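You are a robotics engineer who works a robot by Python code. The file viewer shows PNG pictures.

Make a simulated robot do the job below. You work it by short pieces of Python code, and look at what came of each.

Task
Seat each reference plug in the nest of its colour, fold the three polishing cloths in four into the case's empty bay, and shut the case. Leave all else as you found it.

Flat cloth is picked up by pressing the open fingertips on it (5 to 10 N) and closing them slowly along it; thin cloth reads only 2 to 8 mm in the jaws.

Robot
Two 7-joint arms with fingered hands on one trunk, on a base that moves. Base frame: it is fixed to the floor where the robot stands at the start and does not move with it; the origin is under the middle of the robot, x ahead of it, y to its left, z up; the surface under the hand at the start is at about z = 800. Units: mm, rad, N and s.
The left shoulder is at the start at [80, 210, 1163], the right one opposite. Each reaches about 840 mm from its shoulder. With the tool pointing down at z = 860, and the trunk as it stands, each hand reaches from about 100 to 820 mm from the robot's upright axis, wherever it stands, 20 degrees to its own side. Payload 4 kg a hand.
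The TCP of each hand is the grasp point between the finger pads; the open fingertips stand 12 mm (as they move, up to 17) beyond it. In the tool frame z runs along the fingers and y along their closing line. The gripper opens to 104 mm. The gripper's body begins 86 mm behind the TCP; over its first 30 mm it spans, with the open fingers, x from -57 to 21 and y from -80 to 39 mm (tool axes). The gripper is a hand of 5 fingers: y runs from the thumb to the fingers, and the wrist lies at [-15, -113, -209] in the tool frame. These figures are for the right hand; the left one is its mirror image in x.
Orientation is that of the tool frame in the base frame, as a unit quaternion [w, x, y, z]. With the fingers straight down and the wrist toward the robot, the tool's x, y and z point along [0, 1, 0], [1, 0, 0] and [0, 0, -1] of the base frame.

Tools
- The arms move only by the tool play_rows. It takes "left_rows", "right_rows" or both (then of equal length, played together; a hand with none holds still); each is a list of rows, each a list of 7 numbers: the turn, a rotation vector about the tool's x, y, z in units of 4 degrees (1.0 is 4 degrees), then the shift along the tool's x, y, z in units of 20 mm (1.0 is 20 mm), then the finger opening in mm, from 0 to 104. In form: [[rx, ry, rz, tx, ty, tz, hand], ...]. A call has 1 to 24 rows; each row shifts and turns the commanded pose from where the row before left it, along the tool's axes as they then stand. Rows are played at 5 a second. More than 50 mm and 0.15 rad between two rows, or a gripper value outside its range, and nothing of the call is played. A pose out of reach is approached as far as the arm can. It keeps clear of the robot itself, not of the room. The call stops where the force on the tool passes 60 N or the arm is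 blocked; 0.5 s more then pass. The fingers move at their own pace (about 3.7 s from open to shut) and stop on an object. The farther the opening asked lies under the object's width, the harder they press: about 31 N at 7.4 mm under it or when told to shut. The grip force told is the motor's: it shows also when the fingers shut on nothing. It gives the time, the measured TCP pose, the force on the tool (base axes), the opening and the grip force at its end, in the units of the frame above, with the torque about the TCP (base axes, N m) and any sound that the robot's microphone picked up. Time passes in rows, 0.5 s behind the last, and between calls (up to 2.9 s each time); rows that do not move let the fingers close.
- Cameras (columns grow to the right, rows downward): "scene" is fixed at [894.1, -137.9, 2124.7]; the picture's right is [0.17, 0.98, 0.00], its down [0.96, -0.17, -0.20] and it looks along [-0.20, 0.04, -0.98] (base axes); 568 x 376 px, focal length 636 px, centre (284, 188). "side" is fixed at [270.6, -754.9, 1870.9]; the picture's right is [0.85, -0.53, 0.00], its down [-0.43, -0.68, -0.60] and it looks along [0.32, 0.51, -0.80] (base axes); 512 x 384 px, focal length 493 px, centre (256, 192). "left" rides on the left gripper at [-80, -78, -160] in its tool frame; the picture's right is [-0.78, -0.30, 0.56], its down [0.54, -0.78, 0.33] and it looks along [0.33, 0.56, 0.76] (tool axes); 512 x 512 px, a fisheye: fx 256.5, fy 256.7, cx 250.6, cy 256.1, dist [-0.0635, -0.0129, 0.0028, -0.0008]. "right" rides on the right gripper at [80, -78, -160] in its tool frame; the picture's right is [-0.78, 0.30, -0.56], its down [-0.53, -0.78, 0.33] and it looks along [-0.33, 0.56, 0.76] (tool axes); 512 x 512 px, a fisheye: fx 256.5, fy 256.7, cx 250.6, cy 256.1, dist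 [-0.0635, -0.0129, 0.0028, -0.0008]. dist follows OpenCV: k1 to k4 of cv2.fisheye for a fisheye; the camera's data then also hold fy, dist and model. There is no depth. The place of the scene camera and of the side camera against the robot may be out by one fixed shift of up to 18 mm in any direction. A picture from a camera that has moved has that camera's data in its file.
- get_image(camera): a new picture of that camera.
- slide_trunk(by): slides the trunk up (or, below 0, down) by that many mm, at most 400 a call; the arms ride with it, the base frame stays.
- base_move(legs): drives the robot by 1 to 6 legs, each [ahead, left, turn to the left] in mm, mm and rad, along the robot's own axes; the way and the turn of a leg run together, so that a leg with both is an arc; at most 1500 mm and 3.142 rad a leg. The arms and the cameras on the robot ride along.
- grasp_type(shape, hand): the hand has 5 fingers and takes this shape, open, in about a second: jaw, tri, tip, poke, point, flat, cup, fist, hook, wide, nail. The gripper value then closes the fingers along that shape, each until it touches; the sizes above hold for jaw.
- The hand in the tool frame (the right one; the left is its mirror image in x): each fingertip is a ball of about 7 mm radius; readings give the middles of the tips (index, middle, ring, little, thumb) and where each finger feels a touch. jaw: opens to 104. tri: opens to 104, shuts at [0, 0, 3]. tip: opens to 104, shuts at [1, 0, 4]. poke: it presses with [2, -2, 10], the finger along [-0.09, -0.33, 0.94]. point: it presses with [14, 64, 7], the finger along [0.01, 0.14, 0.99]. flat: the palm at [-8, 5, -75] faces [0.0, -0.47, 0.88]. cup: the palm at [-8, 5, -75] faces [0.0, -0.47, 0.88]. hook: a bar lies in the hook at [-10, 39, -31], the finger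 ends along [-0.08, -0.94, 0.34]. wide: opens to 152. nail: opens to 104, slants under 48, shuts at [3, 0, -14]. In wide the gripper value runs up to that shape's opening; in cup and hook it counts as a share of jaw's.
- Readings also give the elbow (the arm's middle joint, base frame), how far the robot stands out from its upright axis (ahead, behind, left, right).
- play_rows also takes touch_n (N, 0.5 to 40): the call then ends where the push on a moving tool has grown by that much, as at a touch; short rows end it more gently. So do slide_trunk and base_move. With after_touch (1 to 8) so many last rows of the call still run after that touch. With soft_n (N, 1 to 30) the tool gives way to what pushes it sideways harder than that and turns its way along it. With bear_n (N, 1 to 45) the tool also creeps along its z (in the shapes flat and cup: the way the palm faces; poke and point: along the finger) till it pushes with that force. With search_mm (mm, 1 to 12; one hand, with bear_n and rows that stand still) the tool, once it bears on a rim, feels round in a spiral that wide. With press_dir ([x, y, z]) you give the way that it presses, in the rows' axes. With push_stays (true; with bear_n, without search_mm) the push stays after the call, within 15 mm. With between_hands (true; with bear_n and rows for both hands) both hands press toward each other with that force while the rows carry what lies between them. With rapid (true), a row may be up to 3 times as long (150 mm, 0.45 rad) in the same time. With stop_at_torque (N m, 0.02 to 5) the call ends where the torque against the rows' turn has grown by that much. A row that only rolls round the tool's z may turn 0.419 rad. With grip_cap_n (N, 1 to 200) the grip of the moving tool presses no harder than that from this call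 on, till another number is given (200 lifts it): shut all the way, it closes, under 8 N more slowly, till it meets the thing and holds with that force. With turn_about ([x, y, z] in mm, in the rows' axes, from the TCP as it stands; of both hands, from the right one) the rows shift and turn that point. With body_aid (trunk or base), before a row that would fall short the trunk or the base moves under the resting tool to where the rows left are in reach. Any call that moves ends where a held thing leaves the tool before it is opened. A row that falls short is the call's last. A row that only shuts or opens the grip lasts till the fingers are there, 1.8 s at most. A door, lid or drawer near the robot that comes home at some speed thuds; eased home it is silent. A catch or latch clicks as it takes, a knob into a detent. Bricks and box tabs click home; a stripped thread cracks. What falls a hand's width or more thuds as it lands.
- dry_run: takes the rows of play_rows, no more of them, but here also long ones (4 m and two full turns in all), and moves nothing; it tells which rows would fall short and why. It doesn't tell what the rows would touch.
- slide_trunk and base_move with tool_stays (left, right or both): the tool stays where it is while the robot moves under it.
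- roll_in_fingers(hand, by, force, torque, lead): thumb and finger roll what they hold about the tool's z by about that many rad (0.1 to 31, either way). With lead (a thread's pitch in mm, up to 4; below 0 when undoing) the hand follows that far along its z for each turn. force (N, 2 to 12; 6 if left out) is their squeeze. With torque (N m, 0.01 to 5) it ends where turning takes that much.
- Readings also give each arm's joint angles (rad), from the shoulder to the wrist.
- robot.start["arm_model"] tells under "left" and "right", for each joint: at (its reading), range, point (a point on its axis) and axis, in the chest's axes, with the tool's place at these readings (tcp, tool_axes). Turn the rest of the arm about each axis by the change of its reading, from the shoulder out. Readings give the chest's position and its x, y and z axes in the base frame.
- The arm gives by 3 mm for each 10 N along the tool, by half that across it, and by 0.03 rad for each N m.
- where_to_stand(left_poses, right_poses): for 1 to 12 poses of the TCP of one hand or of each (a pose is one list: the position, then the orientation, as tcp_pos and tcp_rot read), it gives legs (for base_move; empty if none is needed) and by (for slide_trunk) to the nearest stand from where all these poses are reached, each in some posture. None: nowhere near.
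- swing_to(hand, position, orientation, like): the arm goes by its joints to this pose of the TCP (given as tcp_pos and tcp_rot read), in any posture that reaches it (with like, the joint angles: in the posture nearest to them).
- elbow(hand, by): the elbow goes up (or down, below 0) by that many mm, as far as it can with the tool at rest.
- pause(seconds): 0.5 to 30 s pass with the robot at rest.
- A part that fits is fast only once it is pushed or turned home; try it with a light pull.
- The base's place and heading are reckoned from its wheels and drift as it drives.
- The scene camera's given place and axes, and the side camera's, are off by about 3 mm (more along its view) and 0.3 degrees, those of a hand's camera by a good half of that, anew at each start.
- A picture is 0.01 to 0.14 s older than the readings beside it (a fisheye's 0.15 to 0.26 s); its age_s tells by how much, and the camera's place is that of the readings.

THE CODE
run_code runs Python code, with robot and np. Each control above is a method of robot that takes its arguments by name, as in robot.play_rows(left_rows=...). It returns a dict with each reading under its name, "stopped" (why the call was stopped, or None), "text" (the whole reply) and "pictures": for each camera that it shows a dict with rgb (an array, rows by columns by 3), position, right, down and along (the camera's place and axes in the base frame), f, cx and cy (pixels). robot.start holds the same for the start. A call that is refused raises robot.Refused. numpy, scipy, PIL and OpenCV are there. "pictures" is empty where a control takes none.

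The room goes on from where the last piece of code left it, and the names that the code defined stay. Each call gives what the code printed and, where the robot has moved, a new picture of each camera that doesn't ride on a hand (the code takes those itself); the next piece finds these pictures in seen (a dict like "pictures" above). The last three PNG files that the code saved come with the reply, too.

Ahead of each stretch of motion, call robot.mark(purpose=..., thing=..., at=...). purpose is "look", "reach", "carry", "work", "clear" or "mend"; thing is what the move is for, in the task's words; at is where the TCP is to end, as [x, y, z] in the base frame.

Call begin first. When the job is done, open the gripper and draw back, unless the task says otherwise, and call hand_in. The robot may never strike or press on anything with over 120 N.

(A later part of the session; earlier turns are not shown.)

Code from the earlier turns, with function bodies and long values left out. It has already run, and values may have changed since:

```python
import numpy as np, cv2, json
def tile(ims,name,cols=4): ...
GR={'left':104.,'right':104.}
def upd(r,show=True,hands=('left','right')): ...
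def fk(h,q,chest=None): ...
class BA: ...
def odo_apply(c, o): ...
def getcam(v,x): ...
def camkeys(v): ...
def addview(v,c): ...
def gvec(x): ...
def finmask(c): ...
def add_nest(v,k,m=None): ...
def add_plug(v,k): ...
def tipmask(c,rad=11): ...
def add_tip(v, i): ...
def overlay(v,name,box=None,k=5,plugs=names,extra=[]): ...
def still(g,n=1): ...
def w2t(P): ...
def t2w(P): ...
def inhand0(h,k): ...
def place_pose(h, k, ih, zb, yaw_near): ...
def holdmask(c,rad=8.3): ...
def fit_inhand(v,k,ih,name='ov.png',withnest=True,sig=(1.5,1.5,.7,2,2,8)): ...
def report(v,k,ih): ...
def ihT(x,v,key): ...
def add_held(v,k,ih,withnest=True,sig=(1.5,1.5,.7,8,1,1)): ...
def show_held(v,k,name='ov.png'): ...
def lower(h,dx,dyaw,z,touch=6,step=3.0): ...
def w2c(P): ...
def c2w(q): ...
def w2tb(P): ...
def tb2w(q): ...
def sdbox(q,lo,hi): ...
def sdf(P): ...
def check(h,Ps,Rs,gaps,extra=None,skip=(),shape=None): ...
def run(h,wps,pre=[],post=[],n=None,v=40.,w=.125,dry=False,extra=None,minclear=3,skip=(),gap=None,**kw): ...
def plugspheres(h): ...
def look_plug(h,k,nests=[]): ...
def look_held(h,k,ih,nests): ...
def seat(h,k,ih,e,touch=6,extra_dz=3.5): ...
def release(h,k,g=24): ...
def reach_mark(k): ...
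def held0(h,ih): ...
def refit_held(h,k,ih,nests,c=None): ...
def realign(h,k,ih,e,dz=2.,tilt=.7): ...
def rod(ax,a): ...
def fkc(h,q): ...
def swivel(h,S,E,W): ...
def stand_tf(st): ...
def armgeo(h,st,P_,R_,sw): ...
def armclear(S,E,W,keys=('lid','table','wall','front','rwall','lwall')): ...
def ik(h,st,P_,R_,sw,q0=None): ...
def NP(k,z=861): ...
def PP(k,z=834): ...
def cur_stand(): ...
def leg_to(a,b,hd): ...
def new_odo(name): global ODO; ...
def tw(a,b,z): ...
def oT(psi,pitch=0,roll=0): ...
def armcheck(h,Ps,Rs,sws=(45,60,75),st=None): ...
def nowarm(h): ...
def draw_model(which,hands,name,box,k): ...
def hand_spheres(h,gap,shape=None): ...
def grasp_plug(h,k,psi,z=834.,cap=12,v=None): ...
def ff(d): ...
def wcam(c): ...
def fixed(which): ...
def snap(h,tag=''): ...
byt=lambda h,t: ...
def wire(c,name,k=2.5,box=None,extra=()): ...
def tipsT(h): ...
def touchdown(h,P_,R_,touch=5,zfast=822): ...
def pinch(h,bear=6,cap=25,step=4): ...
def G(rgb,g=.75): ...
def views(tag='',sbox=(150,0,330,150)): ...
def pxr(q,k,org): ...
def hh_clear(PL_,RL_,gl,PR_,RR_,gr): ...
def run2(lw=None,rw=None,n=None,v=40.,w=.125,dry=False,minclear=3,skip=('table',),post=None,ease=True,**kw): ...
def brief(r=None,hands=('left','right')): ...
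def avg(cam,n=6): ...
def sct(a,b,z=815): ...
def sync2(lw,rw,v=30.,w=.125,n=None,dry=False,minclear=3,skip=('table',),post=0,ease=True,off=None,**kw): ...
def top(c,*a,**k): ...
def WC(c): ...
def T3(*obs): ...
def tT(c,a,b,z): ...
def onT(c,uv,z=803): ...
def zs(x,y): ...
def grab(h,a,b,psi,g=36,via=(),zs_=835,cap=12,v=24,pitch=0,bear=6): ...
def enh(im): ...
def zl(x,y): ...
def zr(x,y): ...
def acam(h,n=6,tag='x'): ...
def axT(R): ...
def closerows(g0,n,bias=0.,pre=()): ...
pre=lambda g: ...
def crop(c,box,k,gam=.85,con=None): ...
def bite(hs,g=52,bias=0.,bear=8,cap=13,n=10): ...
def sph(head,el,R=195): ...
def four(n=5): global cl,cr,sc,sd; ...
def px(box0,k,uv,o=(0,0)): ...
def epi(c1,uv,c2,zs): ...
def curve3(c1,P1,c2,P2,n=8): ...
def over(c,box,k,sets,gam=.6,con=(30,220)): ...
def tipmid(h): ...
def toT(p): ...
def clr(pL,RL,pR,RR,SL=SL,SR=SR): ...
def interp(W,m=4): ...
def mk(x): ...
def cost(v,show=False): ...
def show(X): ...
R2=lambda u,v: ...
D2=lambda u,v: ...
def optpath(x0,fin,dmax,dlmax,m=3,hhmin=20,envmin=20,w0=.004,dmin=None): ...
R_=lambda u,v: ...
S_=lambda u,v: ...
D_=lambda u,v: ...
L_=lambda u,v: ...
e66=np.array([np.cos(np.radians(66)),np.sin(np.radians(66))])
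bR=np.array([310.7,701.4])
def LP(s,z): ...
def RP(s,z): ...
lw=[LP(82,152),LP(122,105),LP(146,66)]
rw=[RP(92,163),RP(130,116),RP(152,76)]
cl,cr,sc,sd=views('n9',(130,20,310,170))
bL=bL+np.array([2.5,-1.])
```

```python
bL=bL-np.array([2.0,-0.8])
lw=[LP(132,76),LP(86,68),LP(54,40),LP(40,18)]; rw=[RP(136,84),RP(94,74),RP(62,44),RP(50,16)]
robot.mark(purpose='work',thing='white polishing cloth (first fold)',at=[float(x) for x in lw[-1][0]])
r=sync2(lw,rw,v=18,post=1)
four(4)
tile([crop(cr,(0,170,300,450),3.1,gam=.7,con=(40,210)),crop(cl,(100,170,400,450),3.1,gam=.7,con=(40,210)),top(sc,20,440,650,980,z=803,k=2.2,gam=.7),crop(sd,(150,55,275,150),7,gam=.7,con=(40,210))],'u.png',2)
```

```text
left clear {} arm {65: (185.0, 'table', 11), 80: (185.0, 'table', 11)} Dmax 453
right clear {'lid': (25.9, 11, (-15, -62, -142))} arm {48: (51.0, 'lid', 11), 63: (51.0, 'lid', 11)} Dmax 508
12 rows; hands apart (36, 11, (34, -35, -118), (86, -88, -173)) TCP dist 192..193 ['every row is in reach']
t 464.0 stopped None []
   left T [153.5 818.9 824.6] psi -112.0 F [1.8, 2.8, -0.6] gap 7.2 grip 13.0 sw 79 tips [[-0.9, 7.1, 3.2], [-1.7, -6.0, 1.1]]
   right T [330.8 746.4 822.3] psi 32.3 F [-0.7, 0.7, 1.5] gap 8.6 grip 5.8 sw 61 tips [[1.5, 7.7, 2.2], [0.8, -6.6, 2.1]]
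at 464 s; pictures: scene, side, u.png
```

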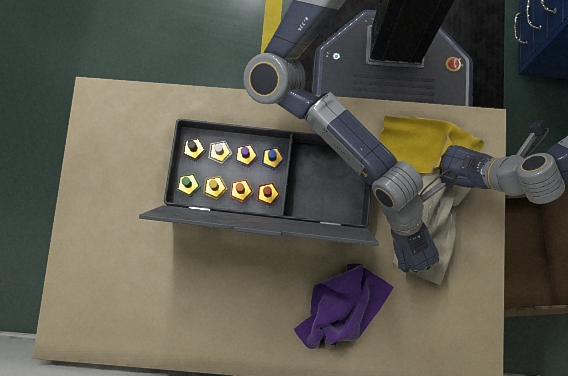

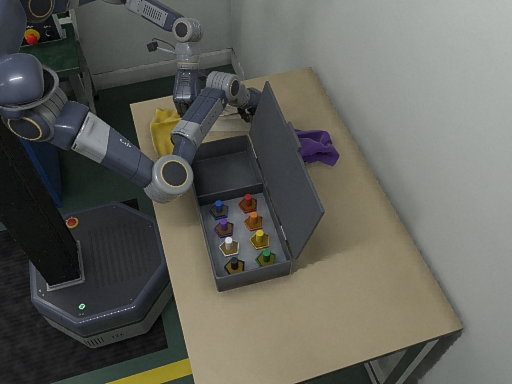

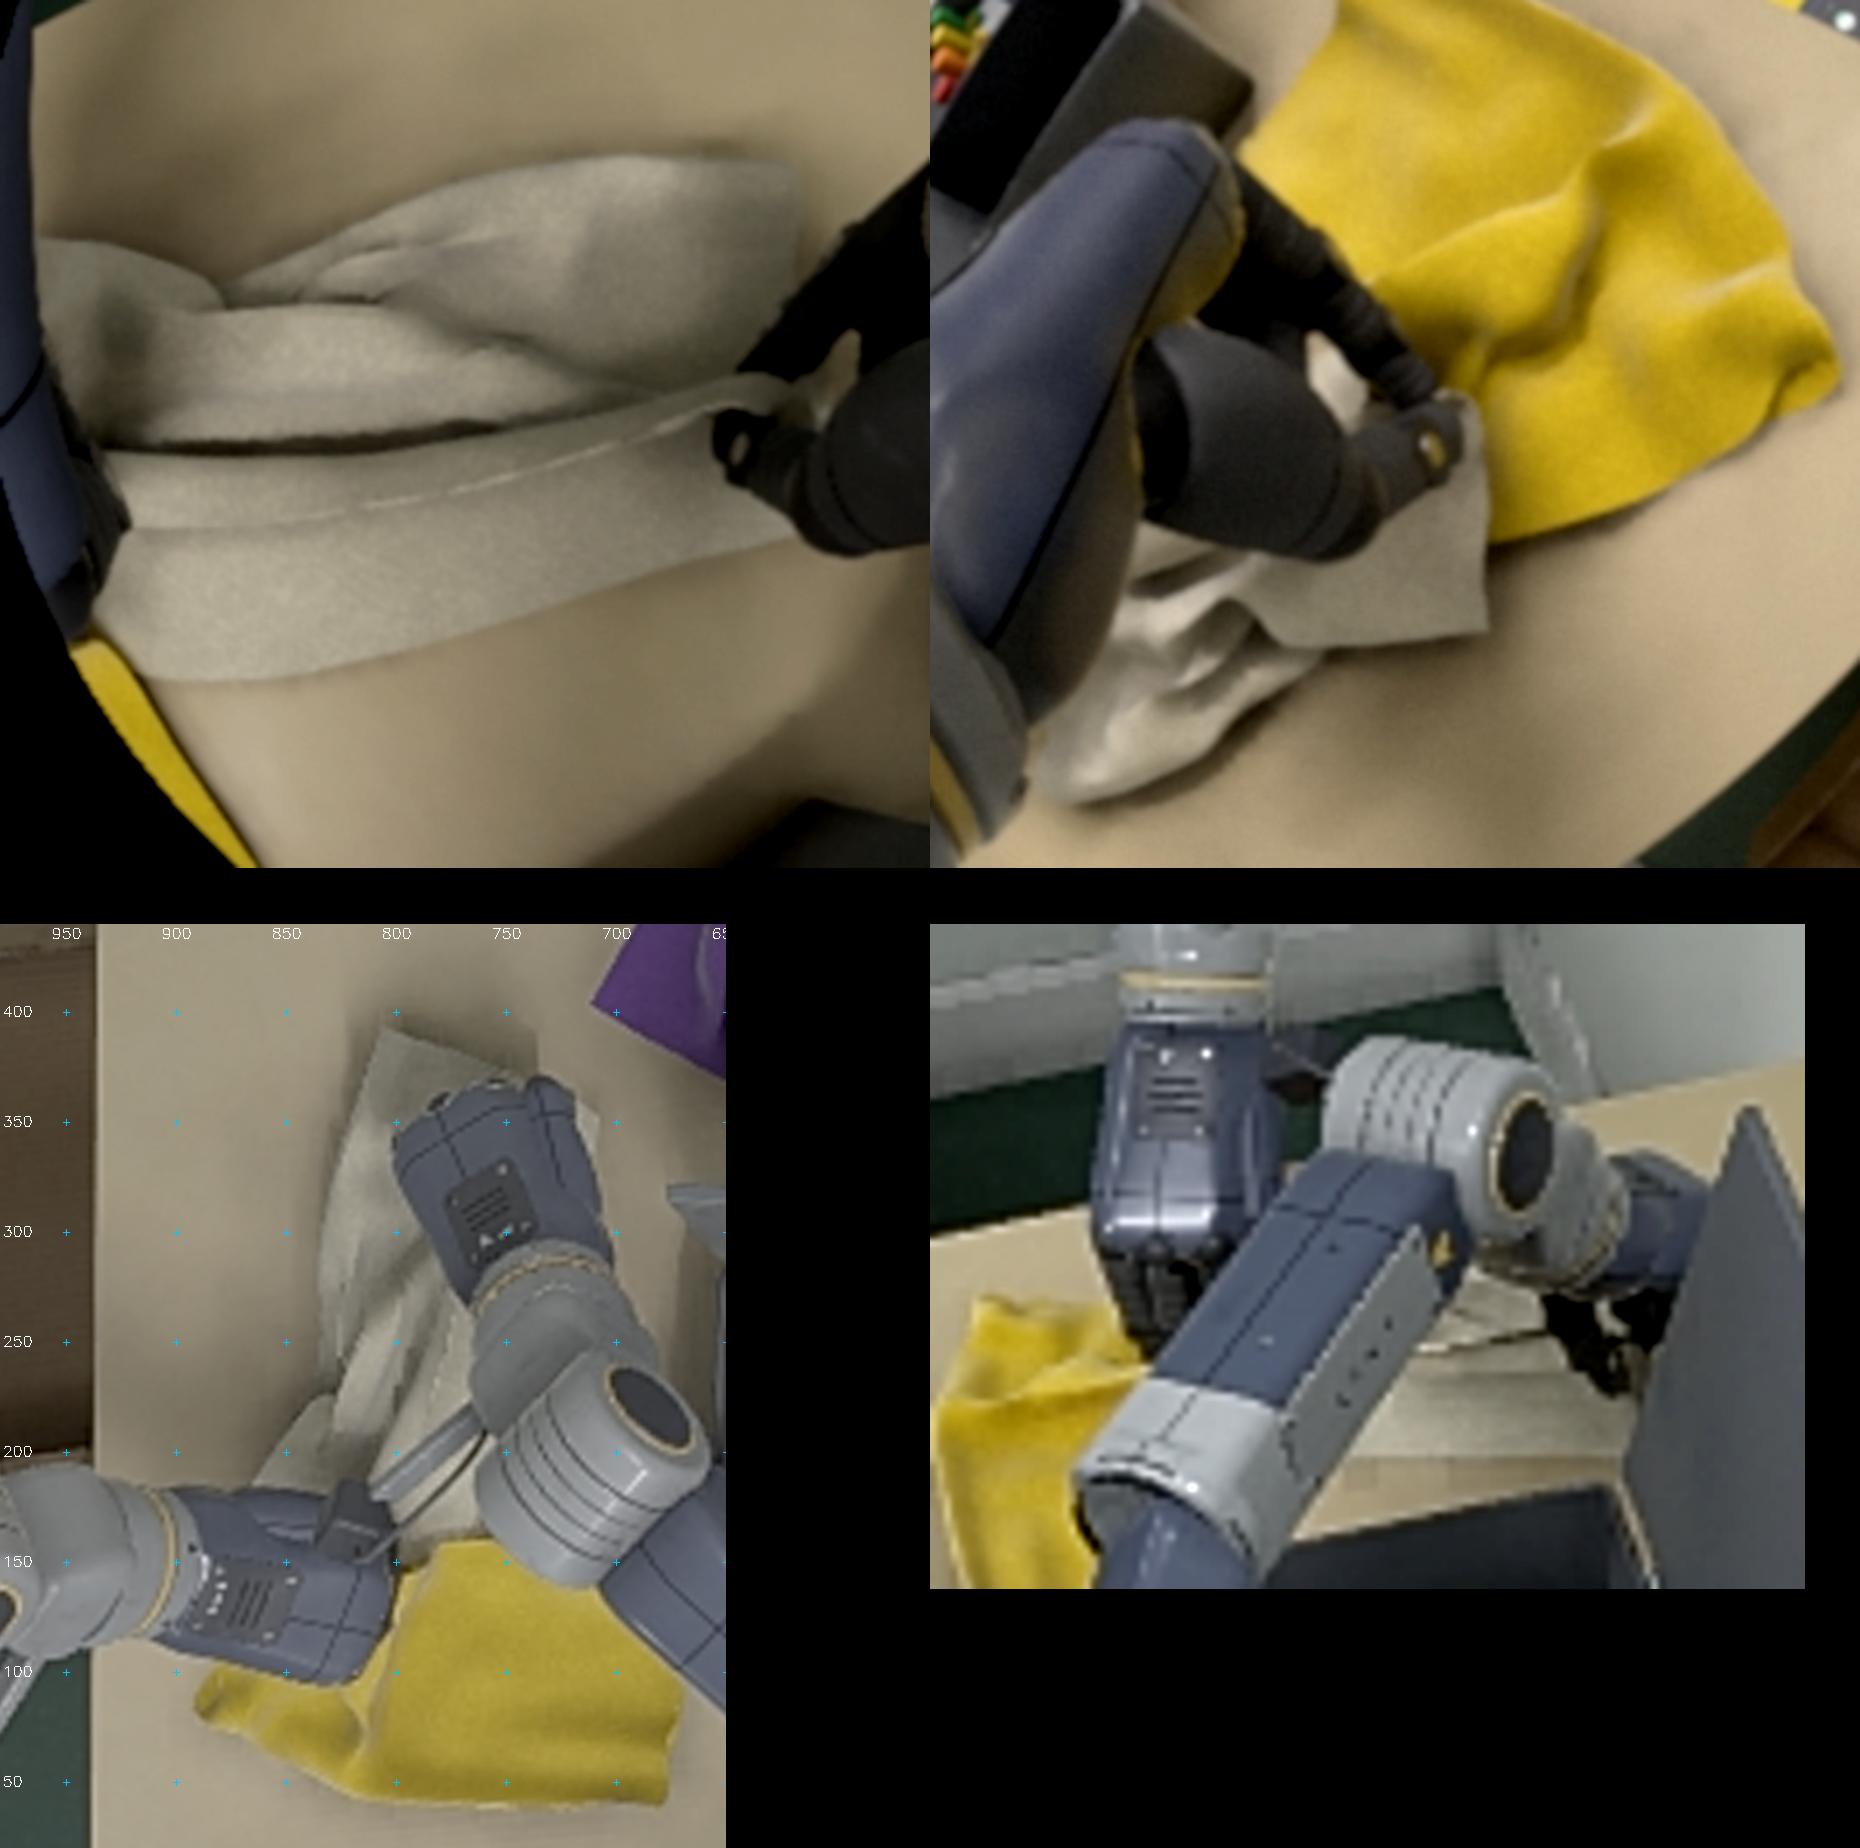

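```python
def RP(s,z,pt=0,psi=32): q=bR+s*e66; return (tw(q[0],q[1],806+z),oT(psi,pt),0)
lw=[LP(62,52),LP(105,88),LP(158,80),LP(198,42),LP(214,16)]; rw=[RP(72,56),RP(116,94,3),RP(170,86,7),RP(214,46,11),RP(233,18,13)]
robot.mark(purpose='mend',thing='white polishing cloth (draw it flat)',at=[float(x) for x in lw[-1][0]])
r=sync2(lw,rw,v=20,post=1)
four(4)
tile([crop(cr,(0,230,300,500),3.1,gam=.7,con=(40,210)),crop(cl,(100,90,400,400),2.8,gam=.7,con=(40,210)),top(sc,20,480,650,1020,z=803,k=2.0,gam=.7),crop(sd,(150,45,275,150),7,gam=.7,con=(40,210))],'u.png',2)
```

```text
left clear {} arm {64: (191.0, 'table', 0), 79: (191.0, 'table', 0)} Dmax 486
right clear {'lid': (27.7, 0, (-15, -62, -142))} arm {46: (52.0, 'lid', 0), 61: (52.0, 'lid', 0)} Dmax 546
15 rows; hands apart (25, 14, (42, -5, -98), (86, -88, -173)) TCP dist 192..192 ['every row is in reach']
t 467.9 stopped None []
   left T [224.4 979.2 822.1] psi -112.0 F [-0.4, 1.4, -0.4] gap 7.2 grip 12.8 sw 80 tips [[-0.9, 7.1, 3.2], [-1.7, -6.0, 1.1]]
   right T [406.7 914.4 823. ] psi 32.1 F [-0.2, -0.5, 0.9] gap 8.6 grip 6.0 sw 64 tips [[1.5, 7.7, 2.2], [0.8, -6.6, 2.1]]
at 468 s; pictures: scene, side, u.png
```

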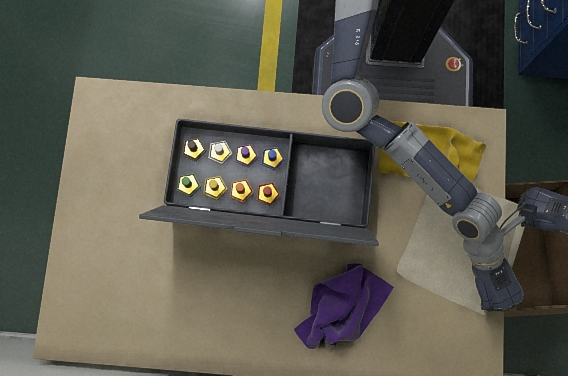

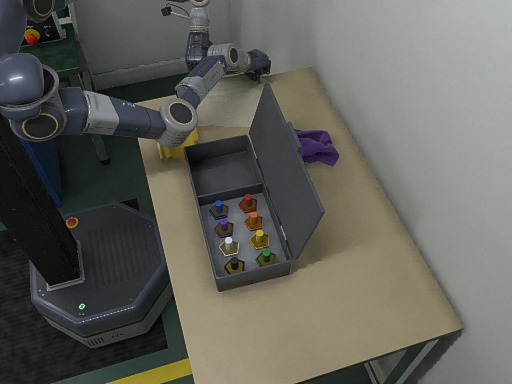

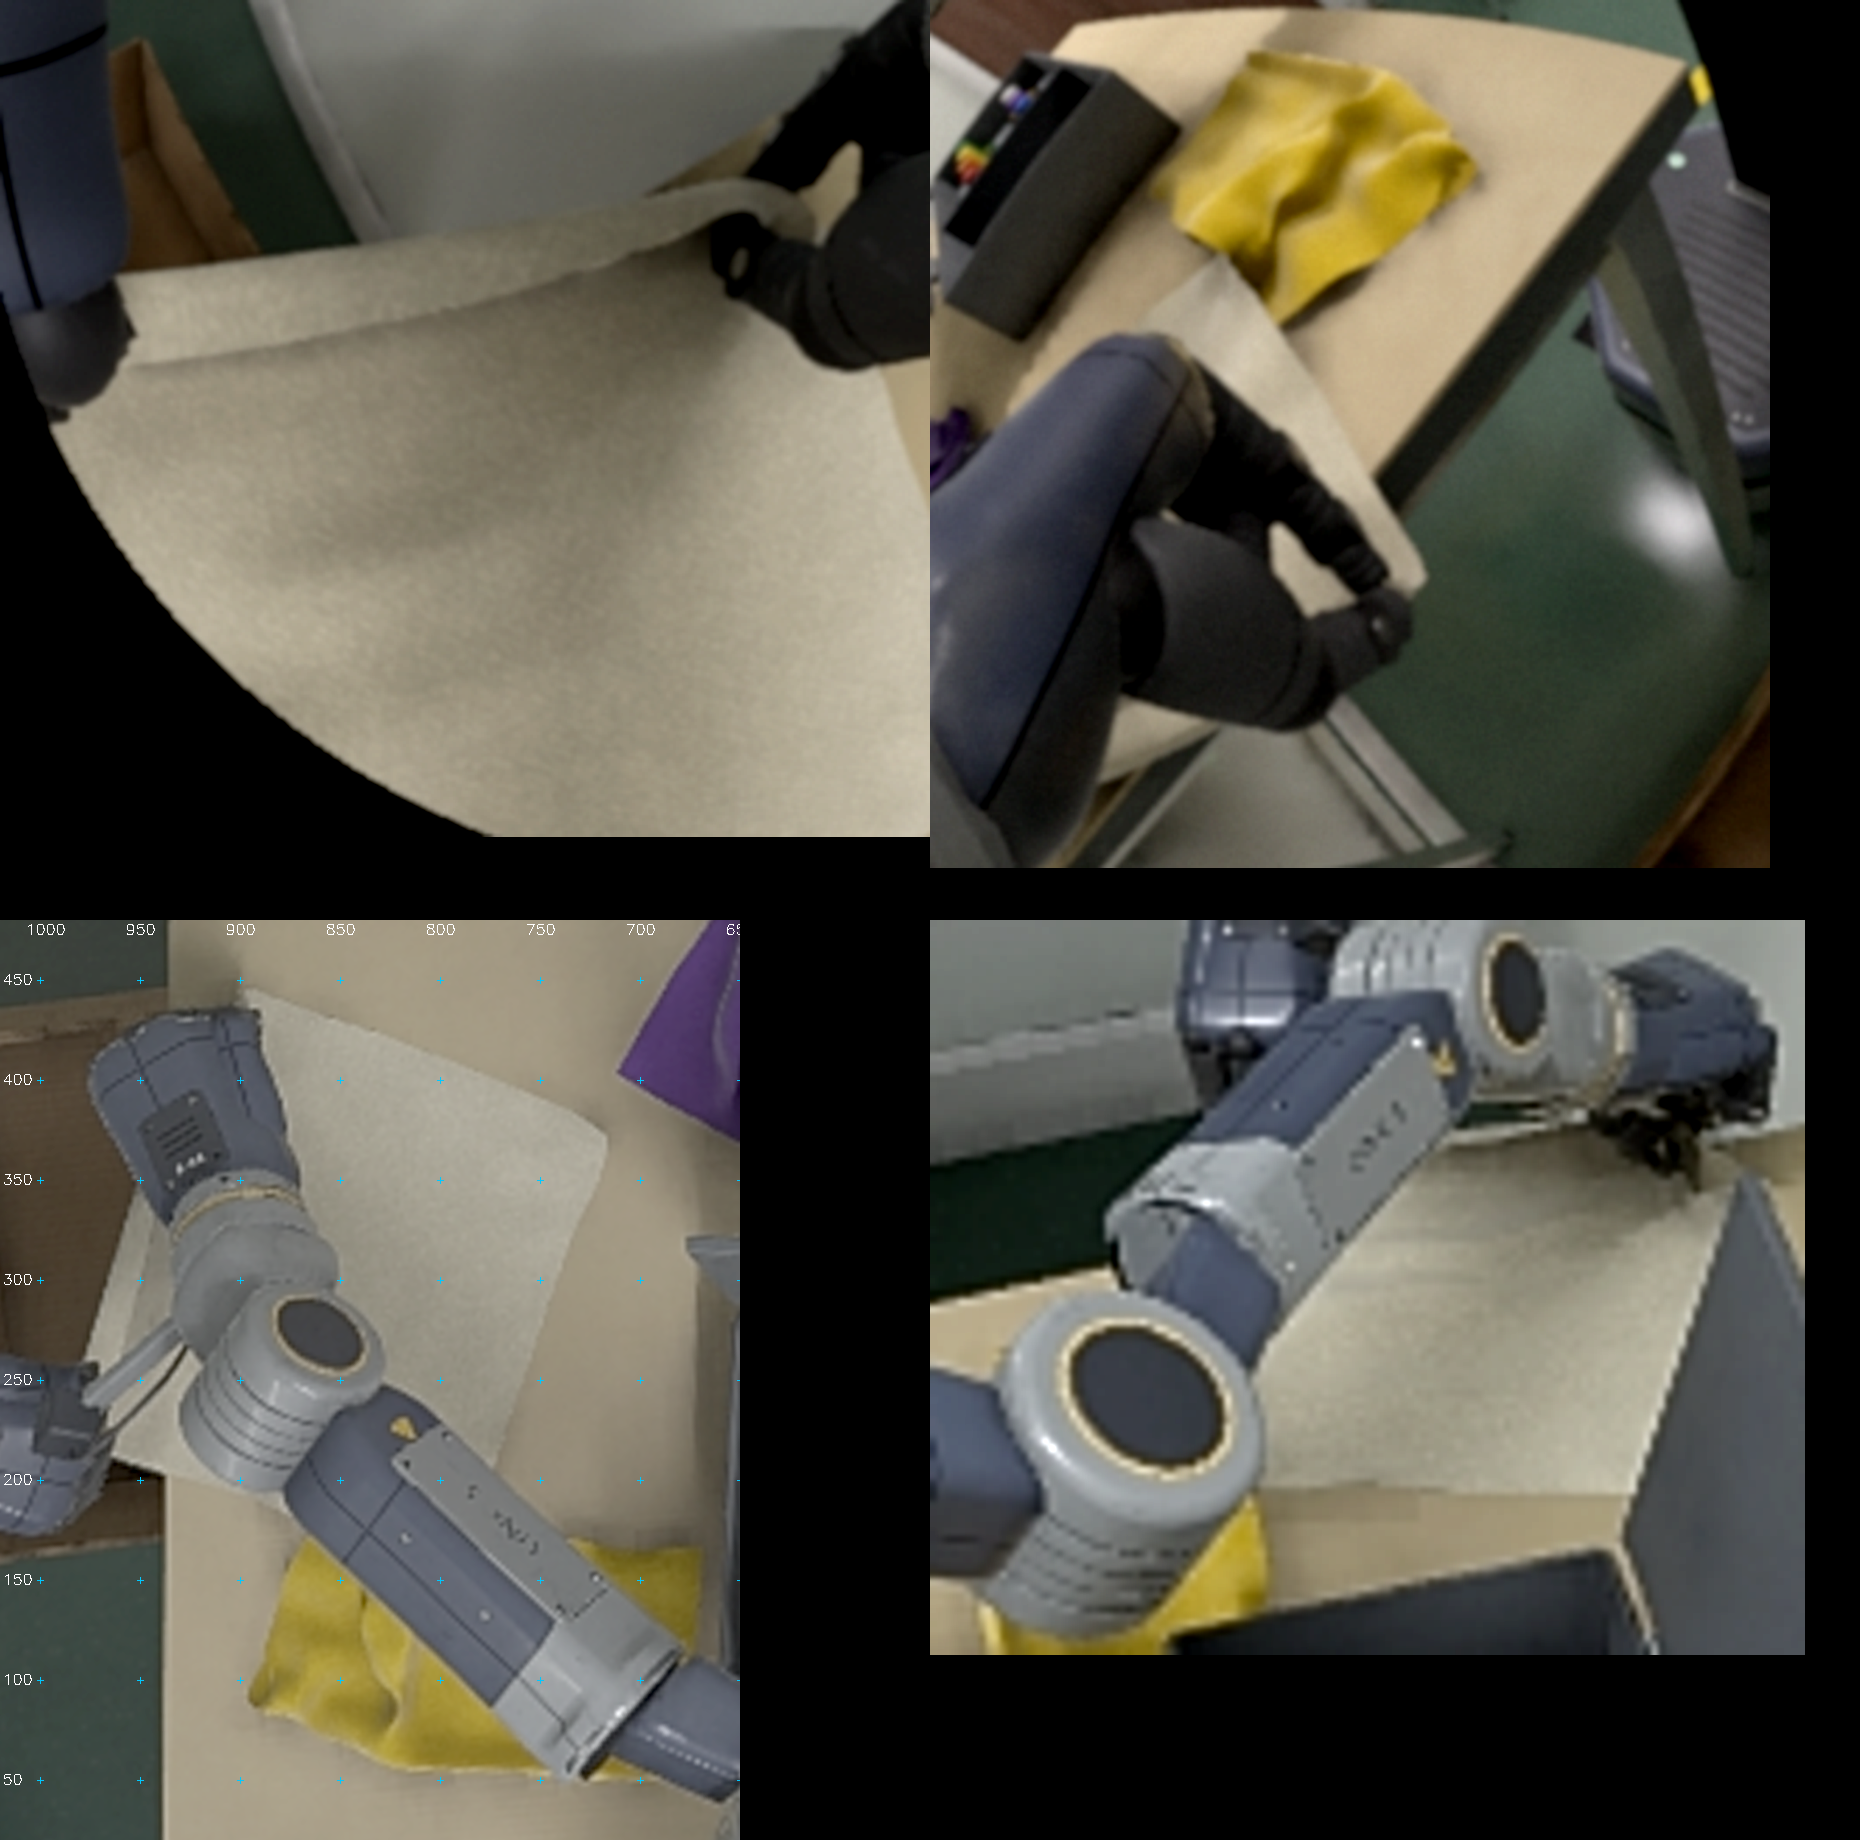

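```python
hL,hR=15,36
lw=[LP(hL+176,57),LP(hL+141,84),LP(hL+104,91)]; rw=[RP(hR+176,58,11),RP(hR+141,85,8),RP(hR+104,92,5)]
robot.mark(purpose='work',thing='white polishing cloth (first fold)',at=[float(x) for x in LP(hL+41,20)[0]])
r=sync2(lw,rw,v=16,post=1)
four(4)
tile([crop(cr,(0,230,300,500),3.1,gam=.7,con=(40,210)),crop(cl,(100,120,400,430),2.8,gam=.7,con=(40,210)),top(sc,20,480,650,1020,z=803,k=2.0,gam=.7),crop(sd,(150,45,275,150),7,gam=.7,con=(40,210))],'u.png',2)
```

```text
left clear {} arm {65: (226.0, 'table', 0), 80: (226.0, 'table', 0)} Dmax 483
right clear {} arm {49: (85.0, 'front', 0), 64: (90.0, 'lid', 10)} Dmax 546
11 rows; hands apart (24, 2, (42, -5, -98), (86, -88, -173)) TCP dist 192..193 ['every row is in reach']
t 470.6 stopped None []
   left T [185.6 891.  897.4] psi -112.0 F [0.6, 2.0, -1.2] gap 7.2 grip 12.8 sw 80 tips [[-0.9, 7.1, 3.2], [-1.7, -6.0, 1.1]]
   right T [366.7 829.3 897.3] psi 31.9 F [0.4, 0.1, 0.8] gap 8.6 grip 5.7 sw 62 tips [[1.5, 7.7, 2.2], [0.8, -6.6, 2.1]]
at 471 s; pictures: scene, side, u.png
```

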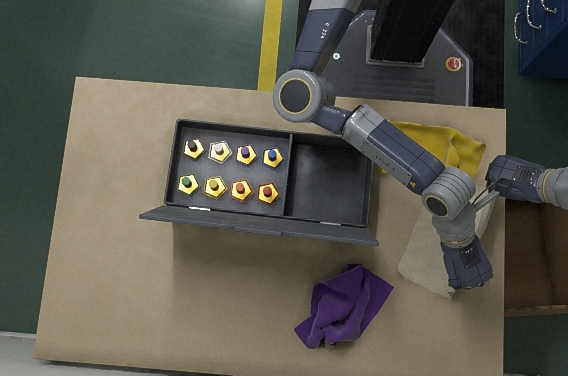

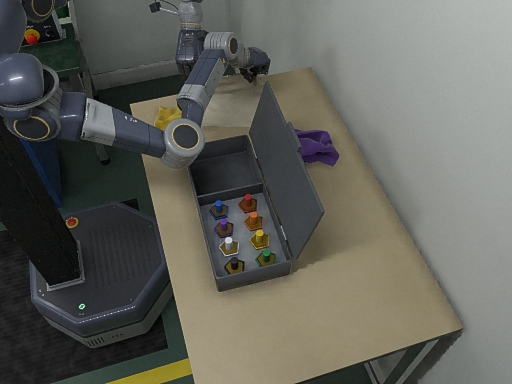

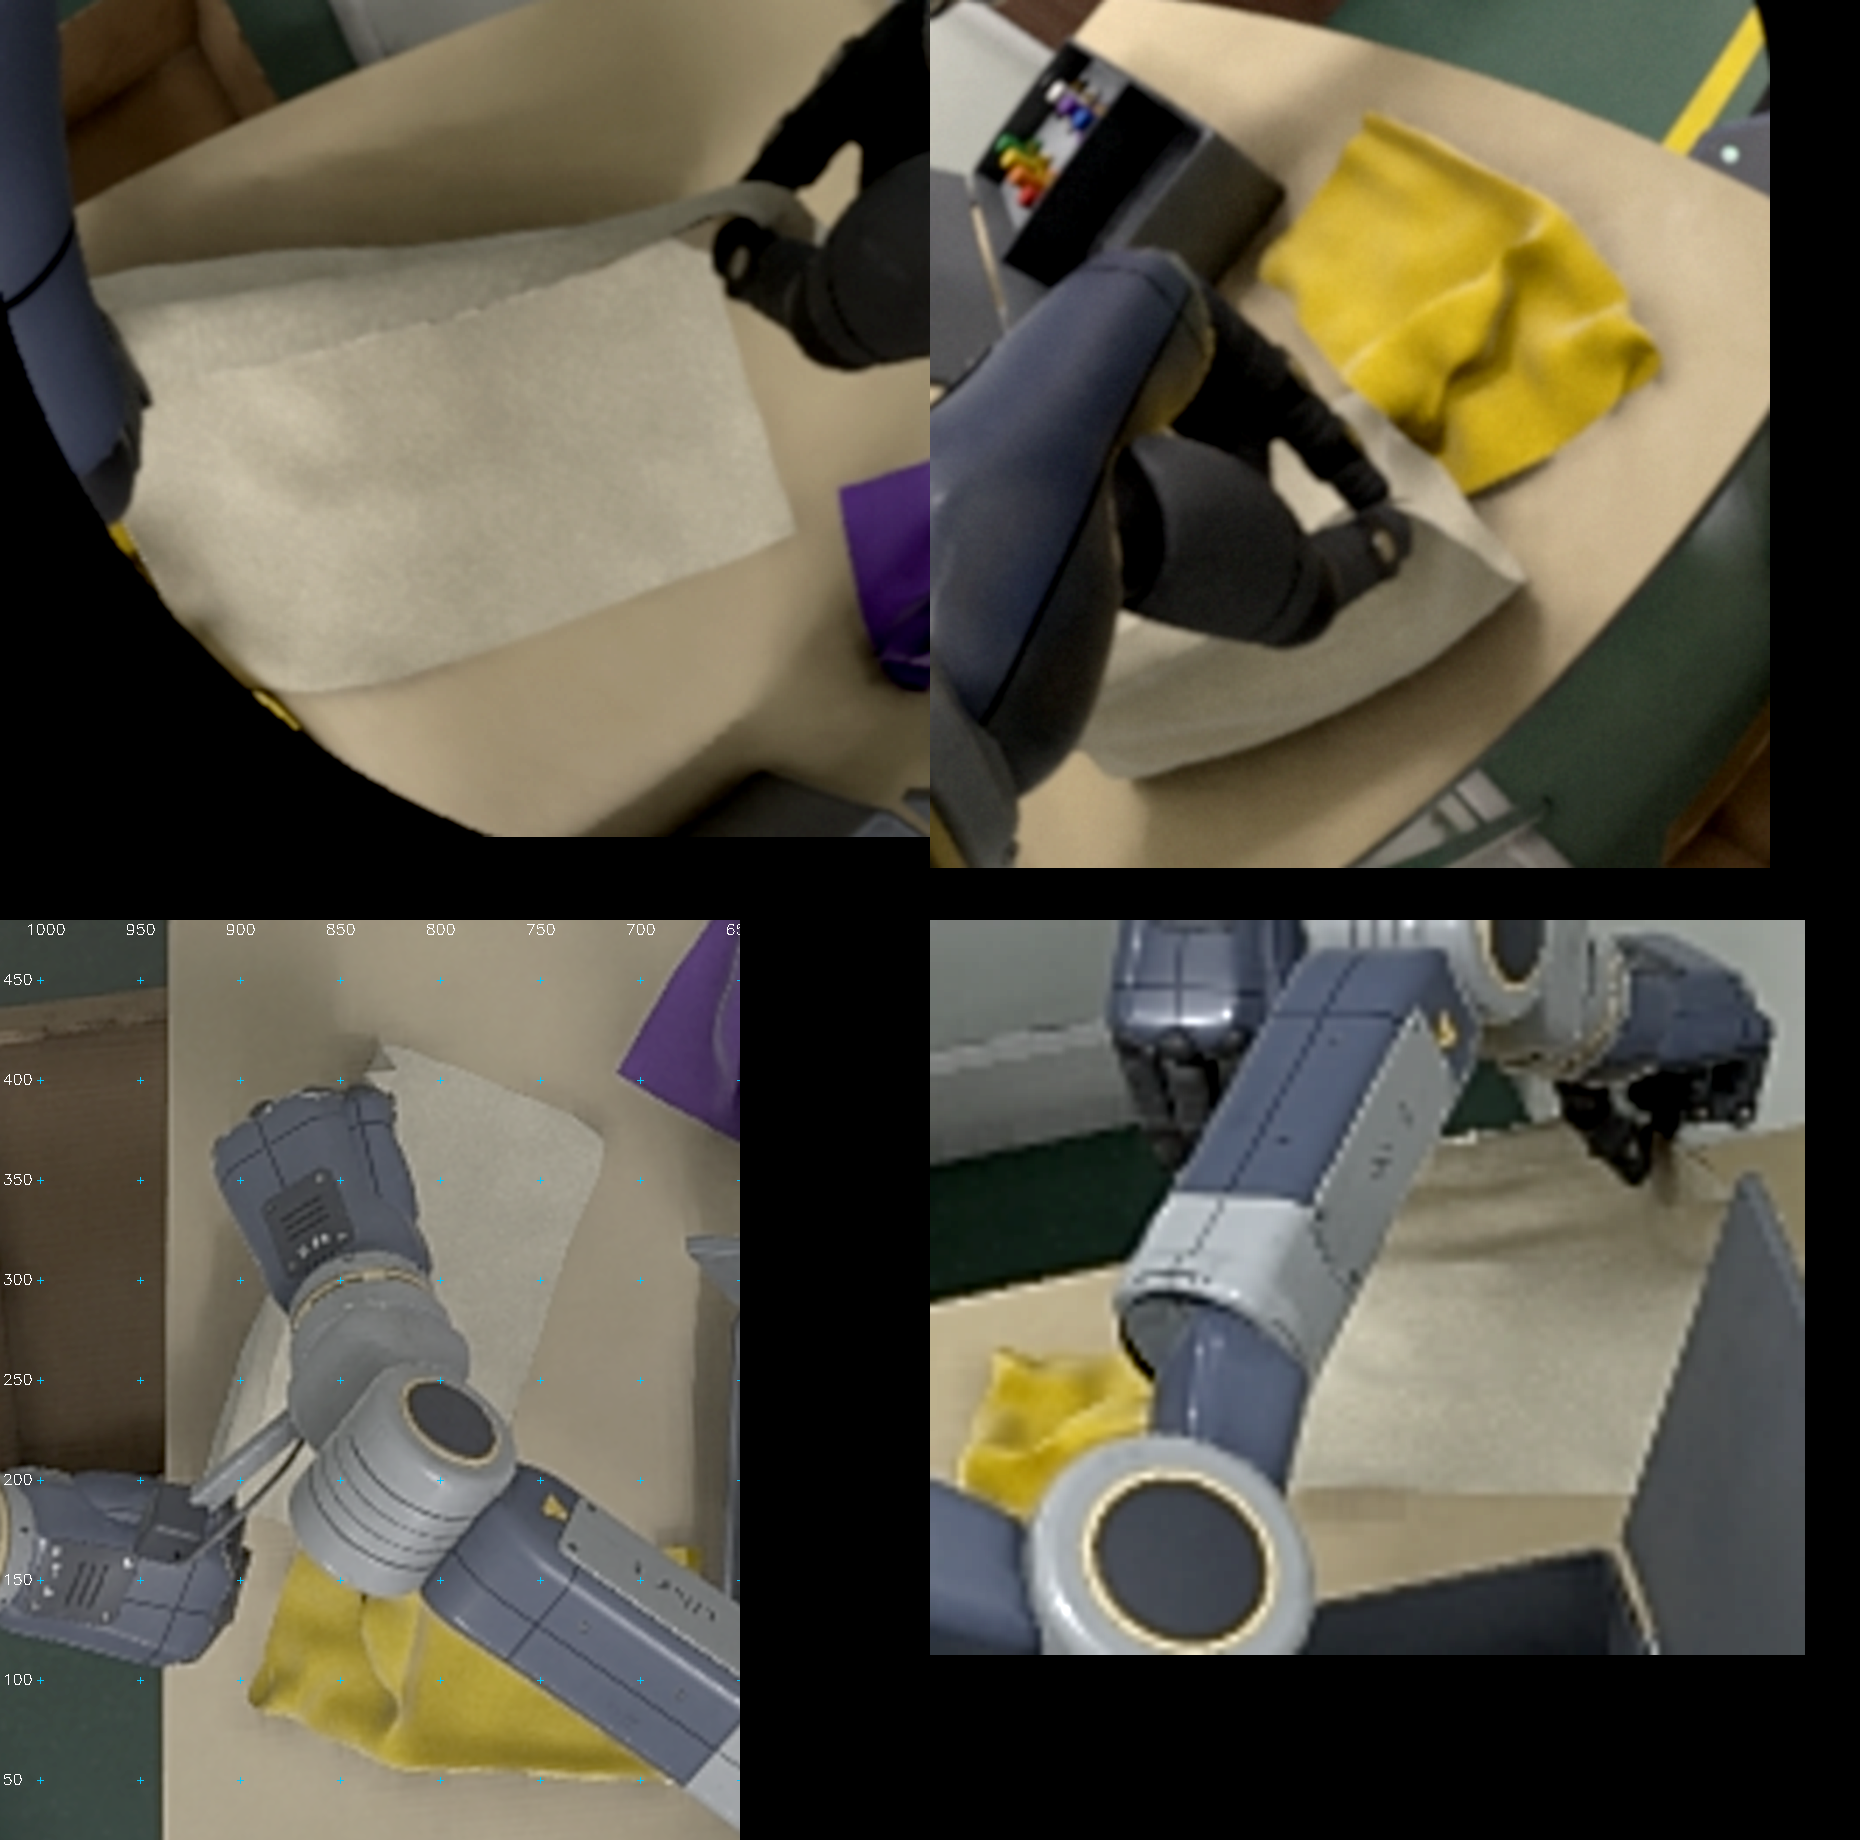

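```python
lw=[LP(hL+68,73),LP(hL+42,46),LP(hL+31,22)]; rw=[RP(hR+68,74,2),RP(hR+42,46,0),RP(hR+31,20,0)]
r=sync2(lw,rw,v=15,post=1)
four(4)
tile([crop(cr,(0,170,300,450),3.1,gam=.7,con=(40,210)),crop(cl,(100,170,400,450),3.1,gam=.7,con=(40,210)),top(sc,20,440,650,980,z=803,k=2.2,gam=.7),crop(sd,(150,55,275,150),7,gam=.7,con=(40,210))],'u.png',2)
```

```text
left clear {} arm {65: (189.0, 'table', 9), 80: (189.0, 'table', 9)} Dmax 421
right clear {} arm {47: (51.0, 'lid', 9), 62: (51.0, 'lid', 9)} Dmax 477
10 rows; hands apart (29, 9, (34, -35, -118), (86, -88, -173)) TCP dist 192..193 ['every row is in reach']
t 473.2 stopped None []
   left T [156.4 825.8 827.7] psi -111.9 F [0.0, 1.0, 0.6] gap 7.2 grip 12.8 sw 80 tips [[-0.9, 7.1, 3.2], [-1.7, -6.0, 1.1]]
   right T [337.7 762.2 825.9] psi 31.8 F [-0.5, 0.2, 1.8] gap 8.6 grip 6.2 sw 61 tips [[1.5, 7.7, 2.2], [0.8, -6.6, 2.1]]
at 473 s; pictures: scene, side, u.png
```

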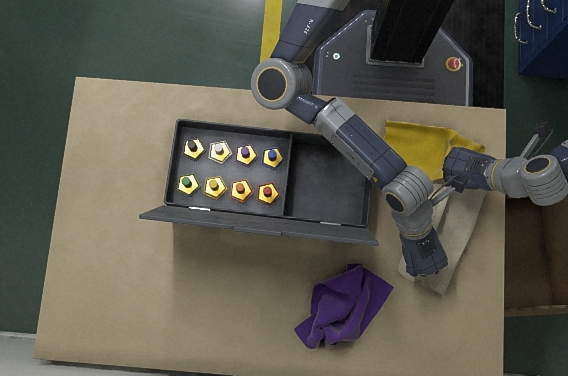

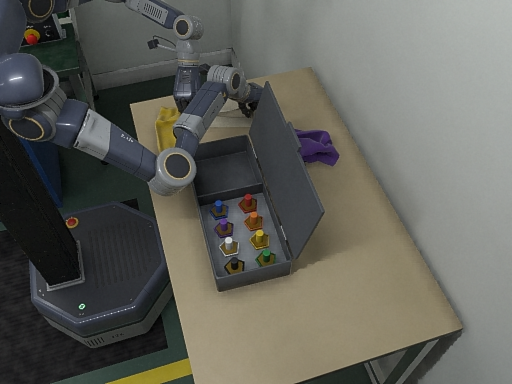

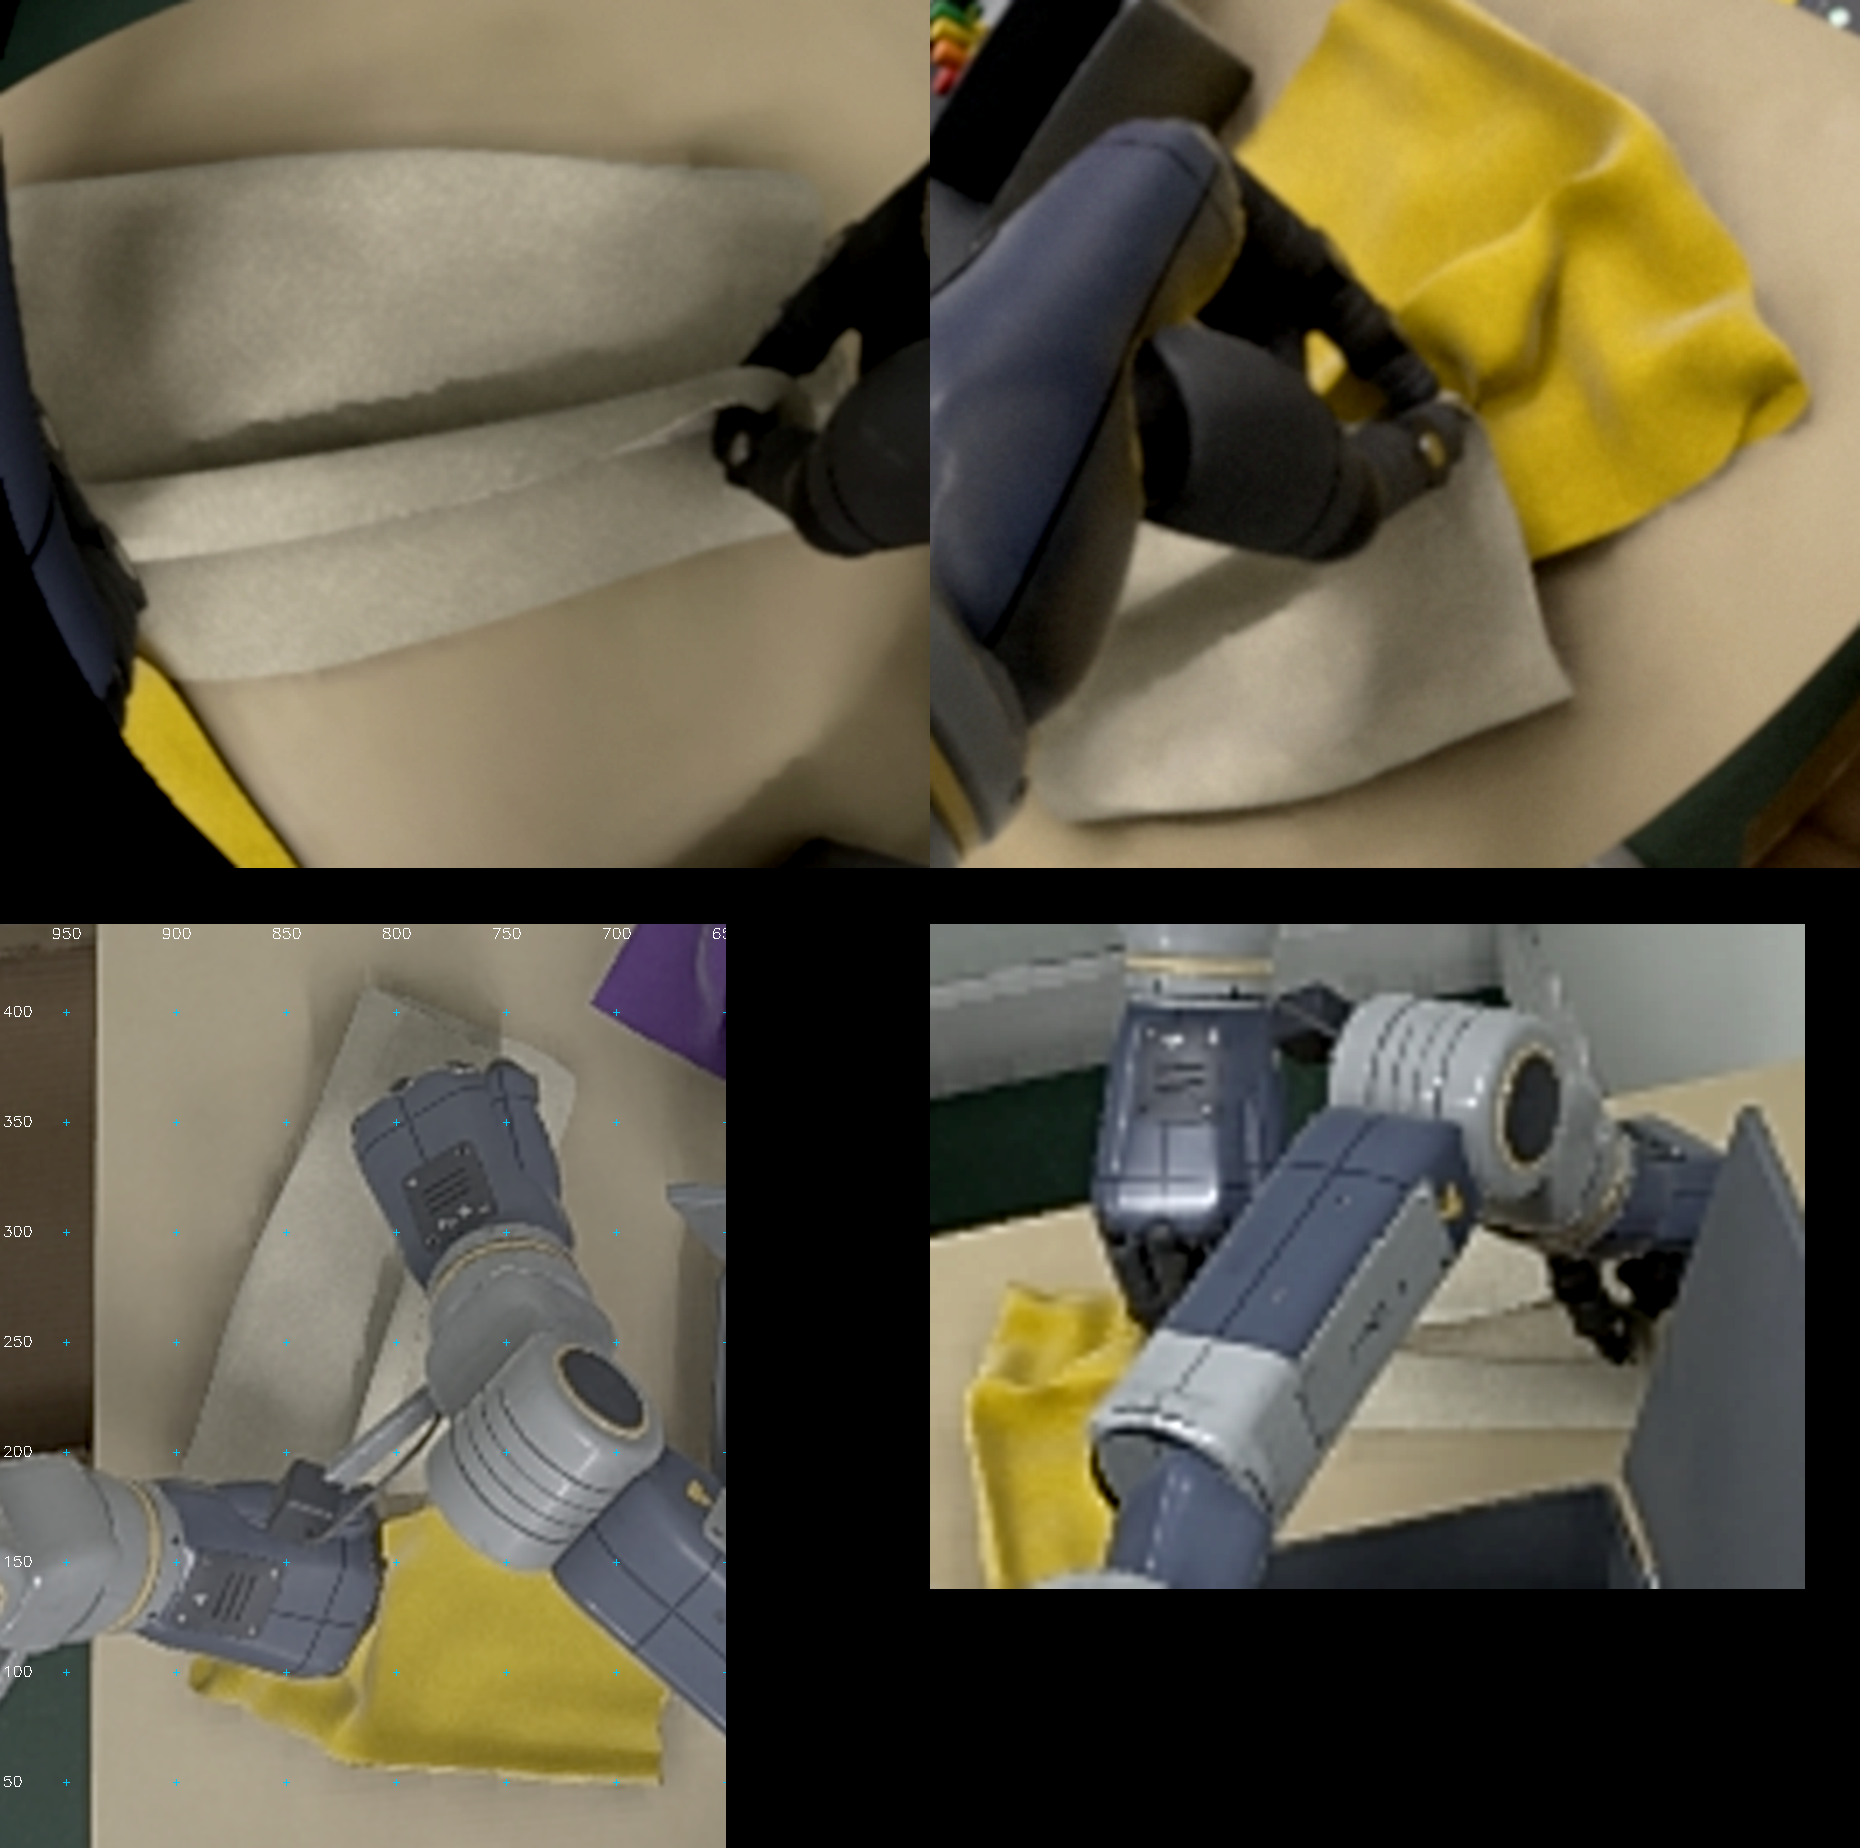

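```python
robot.mark(purpose='clear',thing='white polishing cloth',at=[float(x) for x in tw(250,740,930)])
r=robot.play_rows(left_rows=[[0,0,0,0,0,0,16],[0,0,0,0,.15,-.05,24],[0,0,0,0,.15,-.1,32],[0,0,0,0,.15,-.15,40],[0,0,0,0,.1,-.3,46]],right_rows=[[0,0,0,0,0,0,16],[0,0,0,0,-.15,-.05,24],[0,0,0,0,-.15,-.1,32],[0,0,0,0,-.15,-.15,40],[0,0,0,0,-.1,-.3,46]])
GR['left']=GR['right']=46; upd(r,False)
r=sync2([(tw(150,822,875),oT(-108),52),(tw(140,870,920),oT(-85),52),(tw(130,910,930),oT(-65),52)],[(tw(322,755,872),oT(32),52),(tw(270,735,915),oT(35),52),(tw(190,715,930),oT(38),52)],v=28)
four(5)
tile([crop(cr,(20,130,320,430),3.1,gam=.7,con=(40,210)),crop(cl,(130,160,430,460),3.1,gam=.7,con=(40,210)),top(sc,20,440,640,950,z=805,k=2.2,gam=.7),top(cr,20,440,640,950,z=805,k=2.2,gam=.7)],'u.png',2)
```

```text
left clear {} arm {64: (211.0, 'table', 0), 79: (211.0, 'table', 0)} Dmax 404
right clear {} arm {45: (64.0, 'lid', 0), 60: (64.0, 'lid', 0)} Dmax 446
10 rows; hands apart (27, 0, (34, -35, -118), (86, -88, -173)) TCP dist 183..204 ['every row is in reach']
t 478.2 stopped None []
   left T [130.5 909.9 929.4] psi -65.2 F [-1.6, 0.3, -0.8] gap 50.8 grip 0.1 sw 85 tips [[0.4, 32.0, 3.4], [0.3, -34.9, 2.5]]
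   right T [189.8 714.4 930.4] psi 37.9 F [0.2, 0.6, 0.8] gap 50.8 grip 0.1 sw 59 tips [[0.4, 33.0, 3.7], [-0.2, -34.5, 2.6]]
at 478 s; pictures: scene, side, u.png
```

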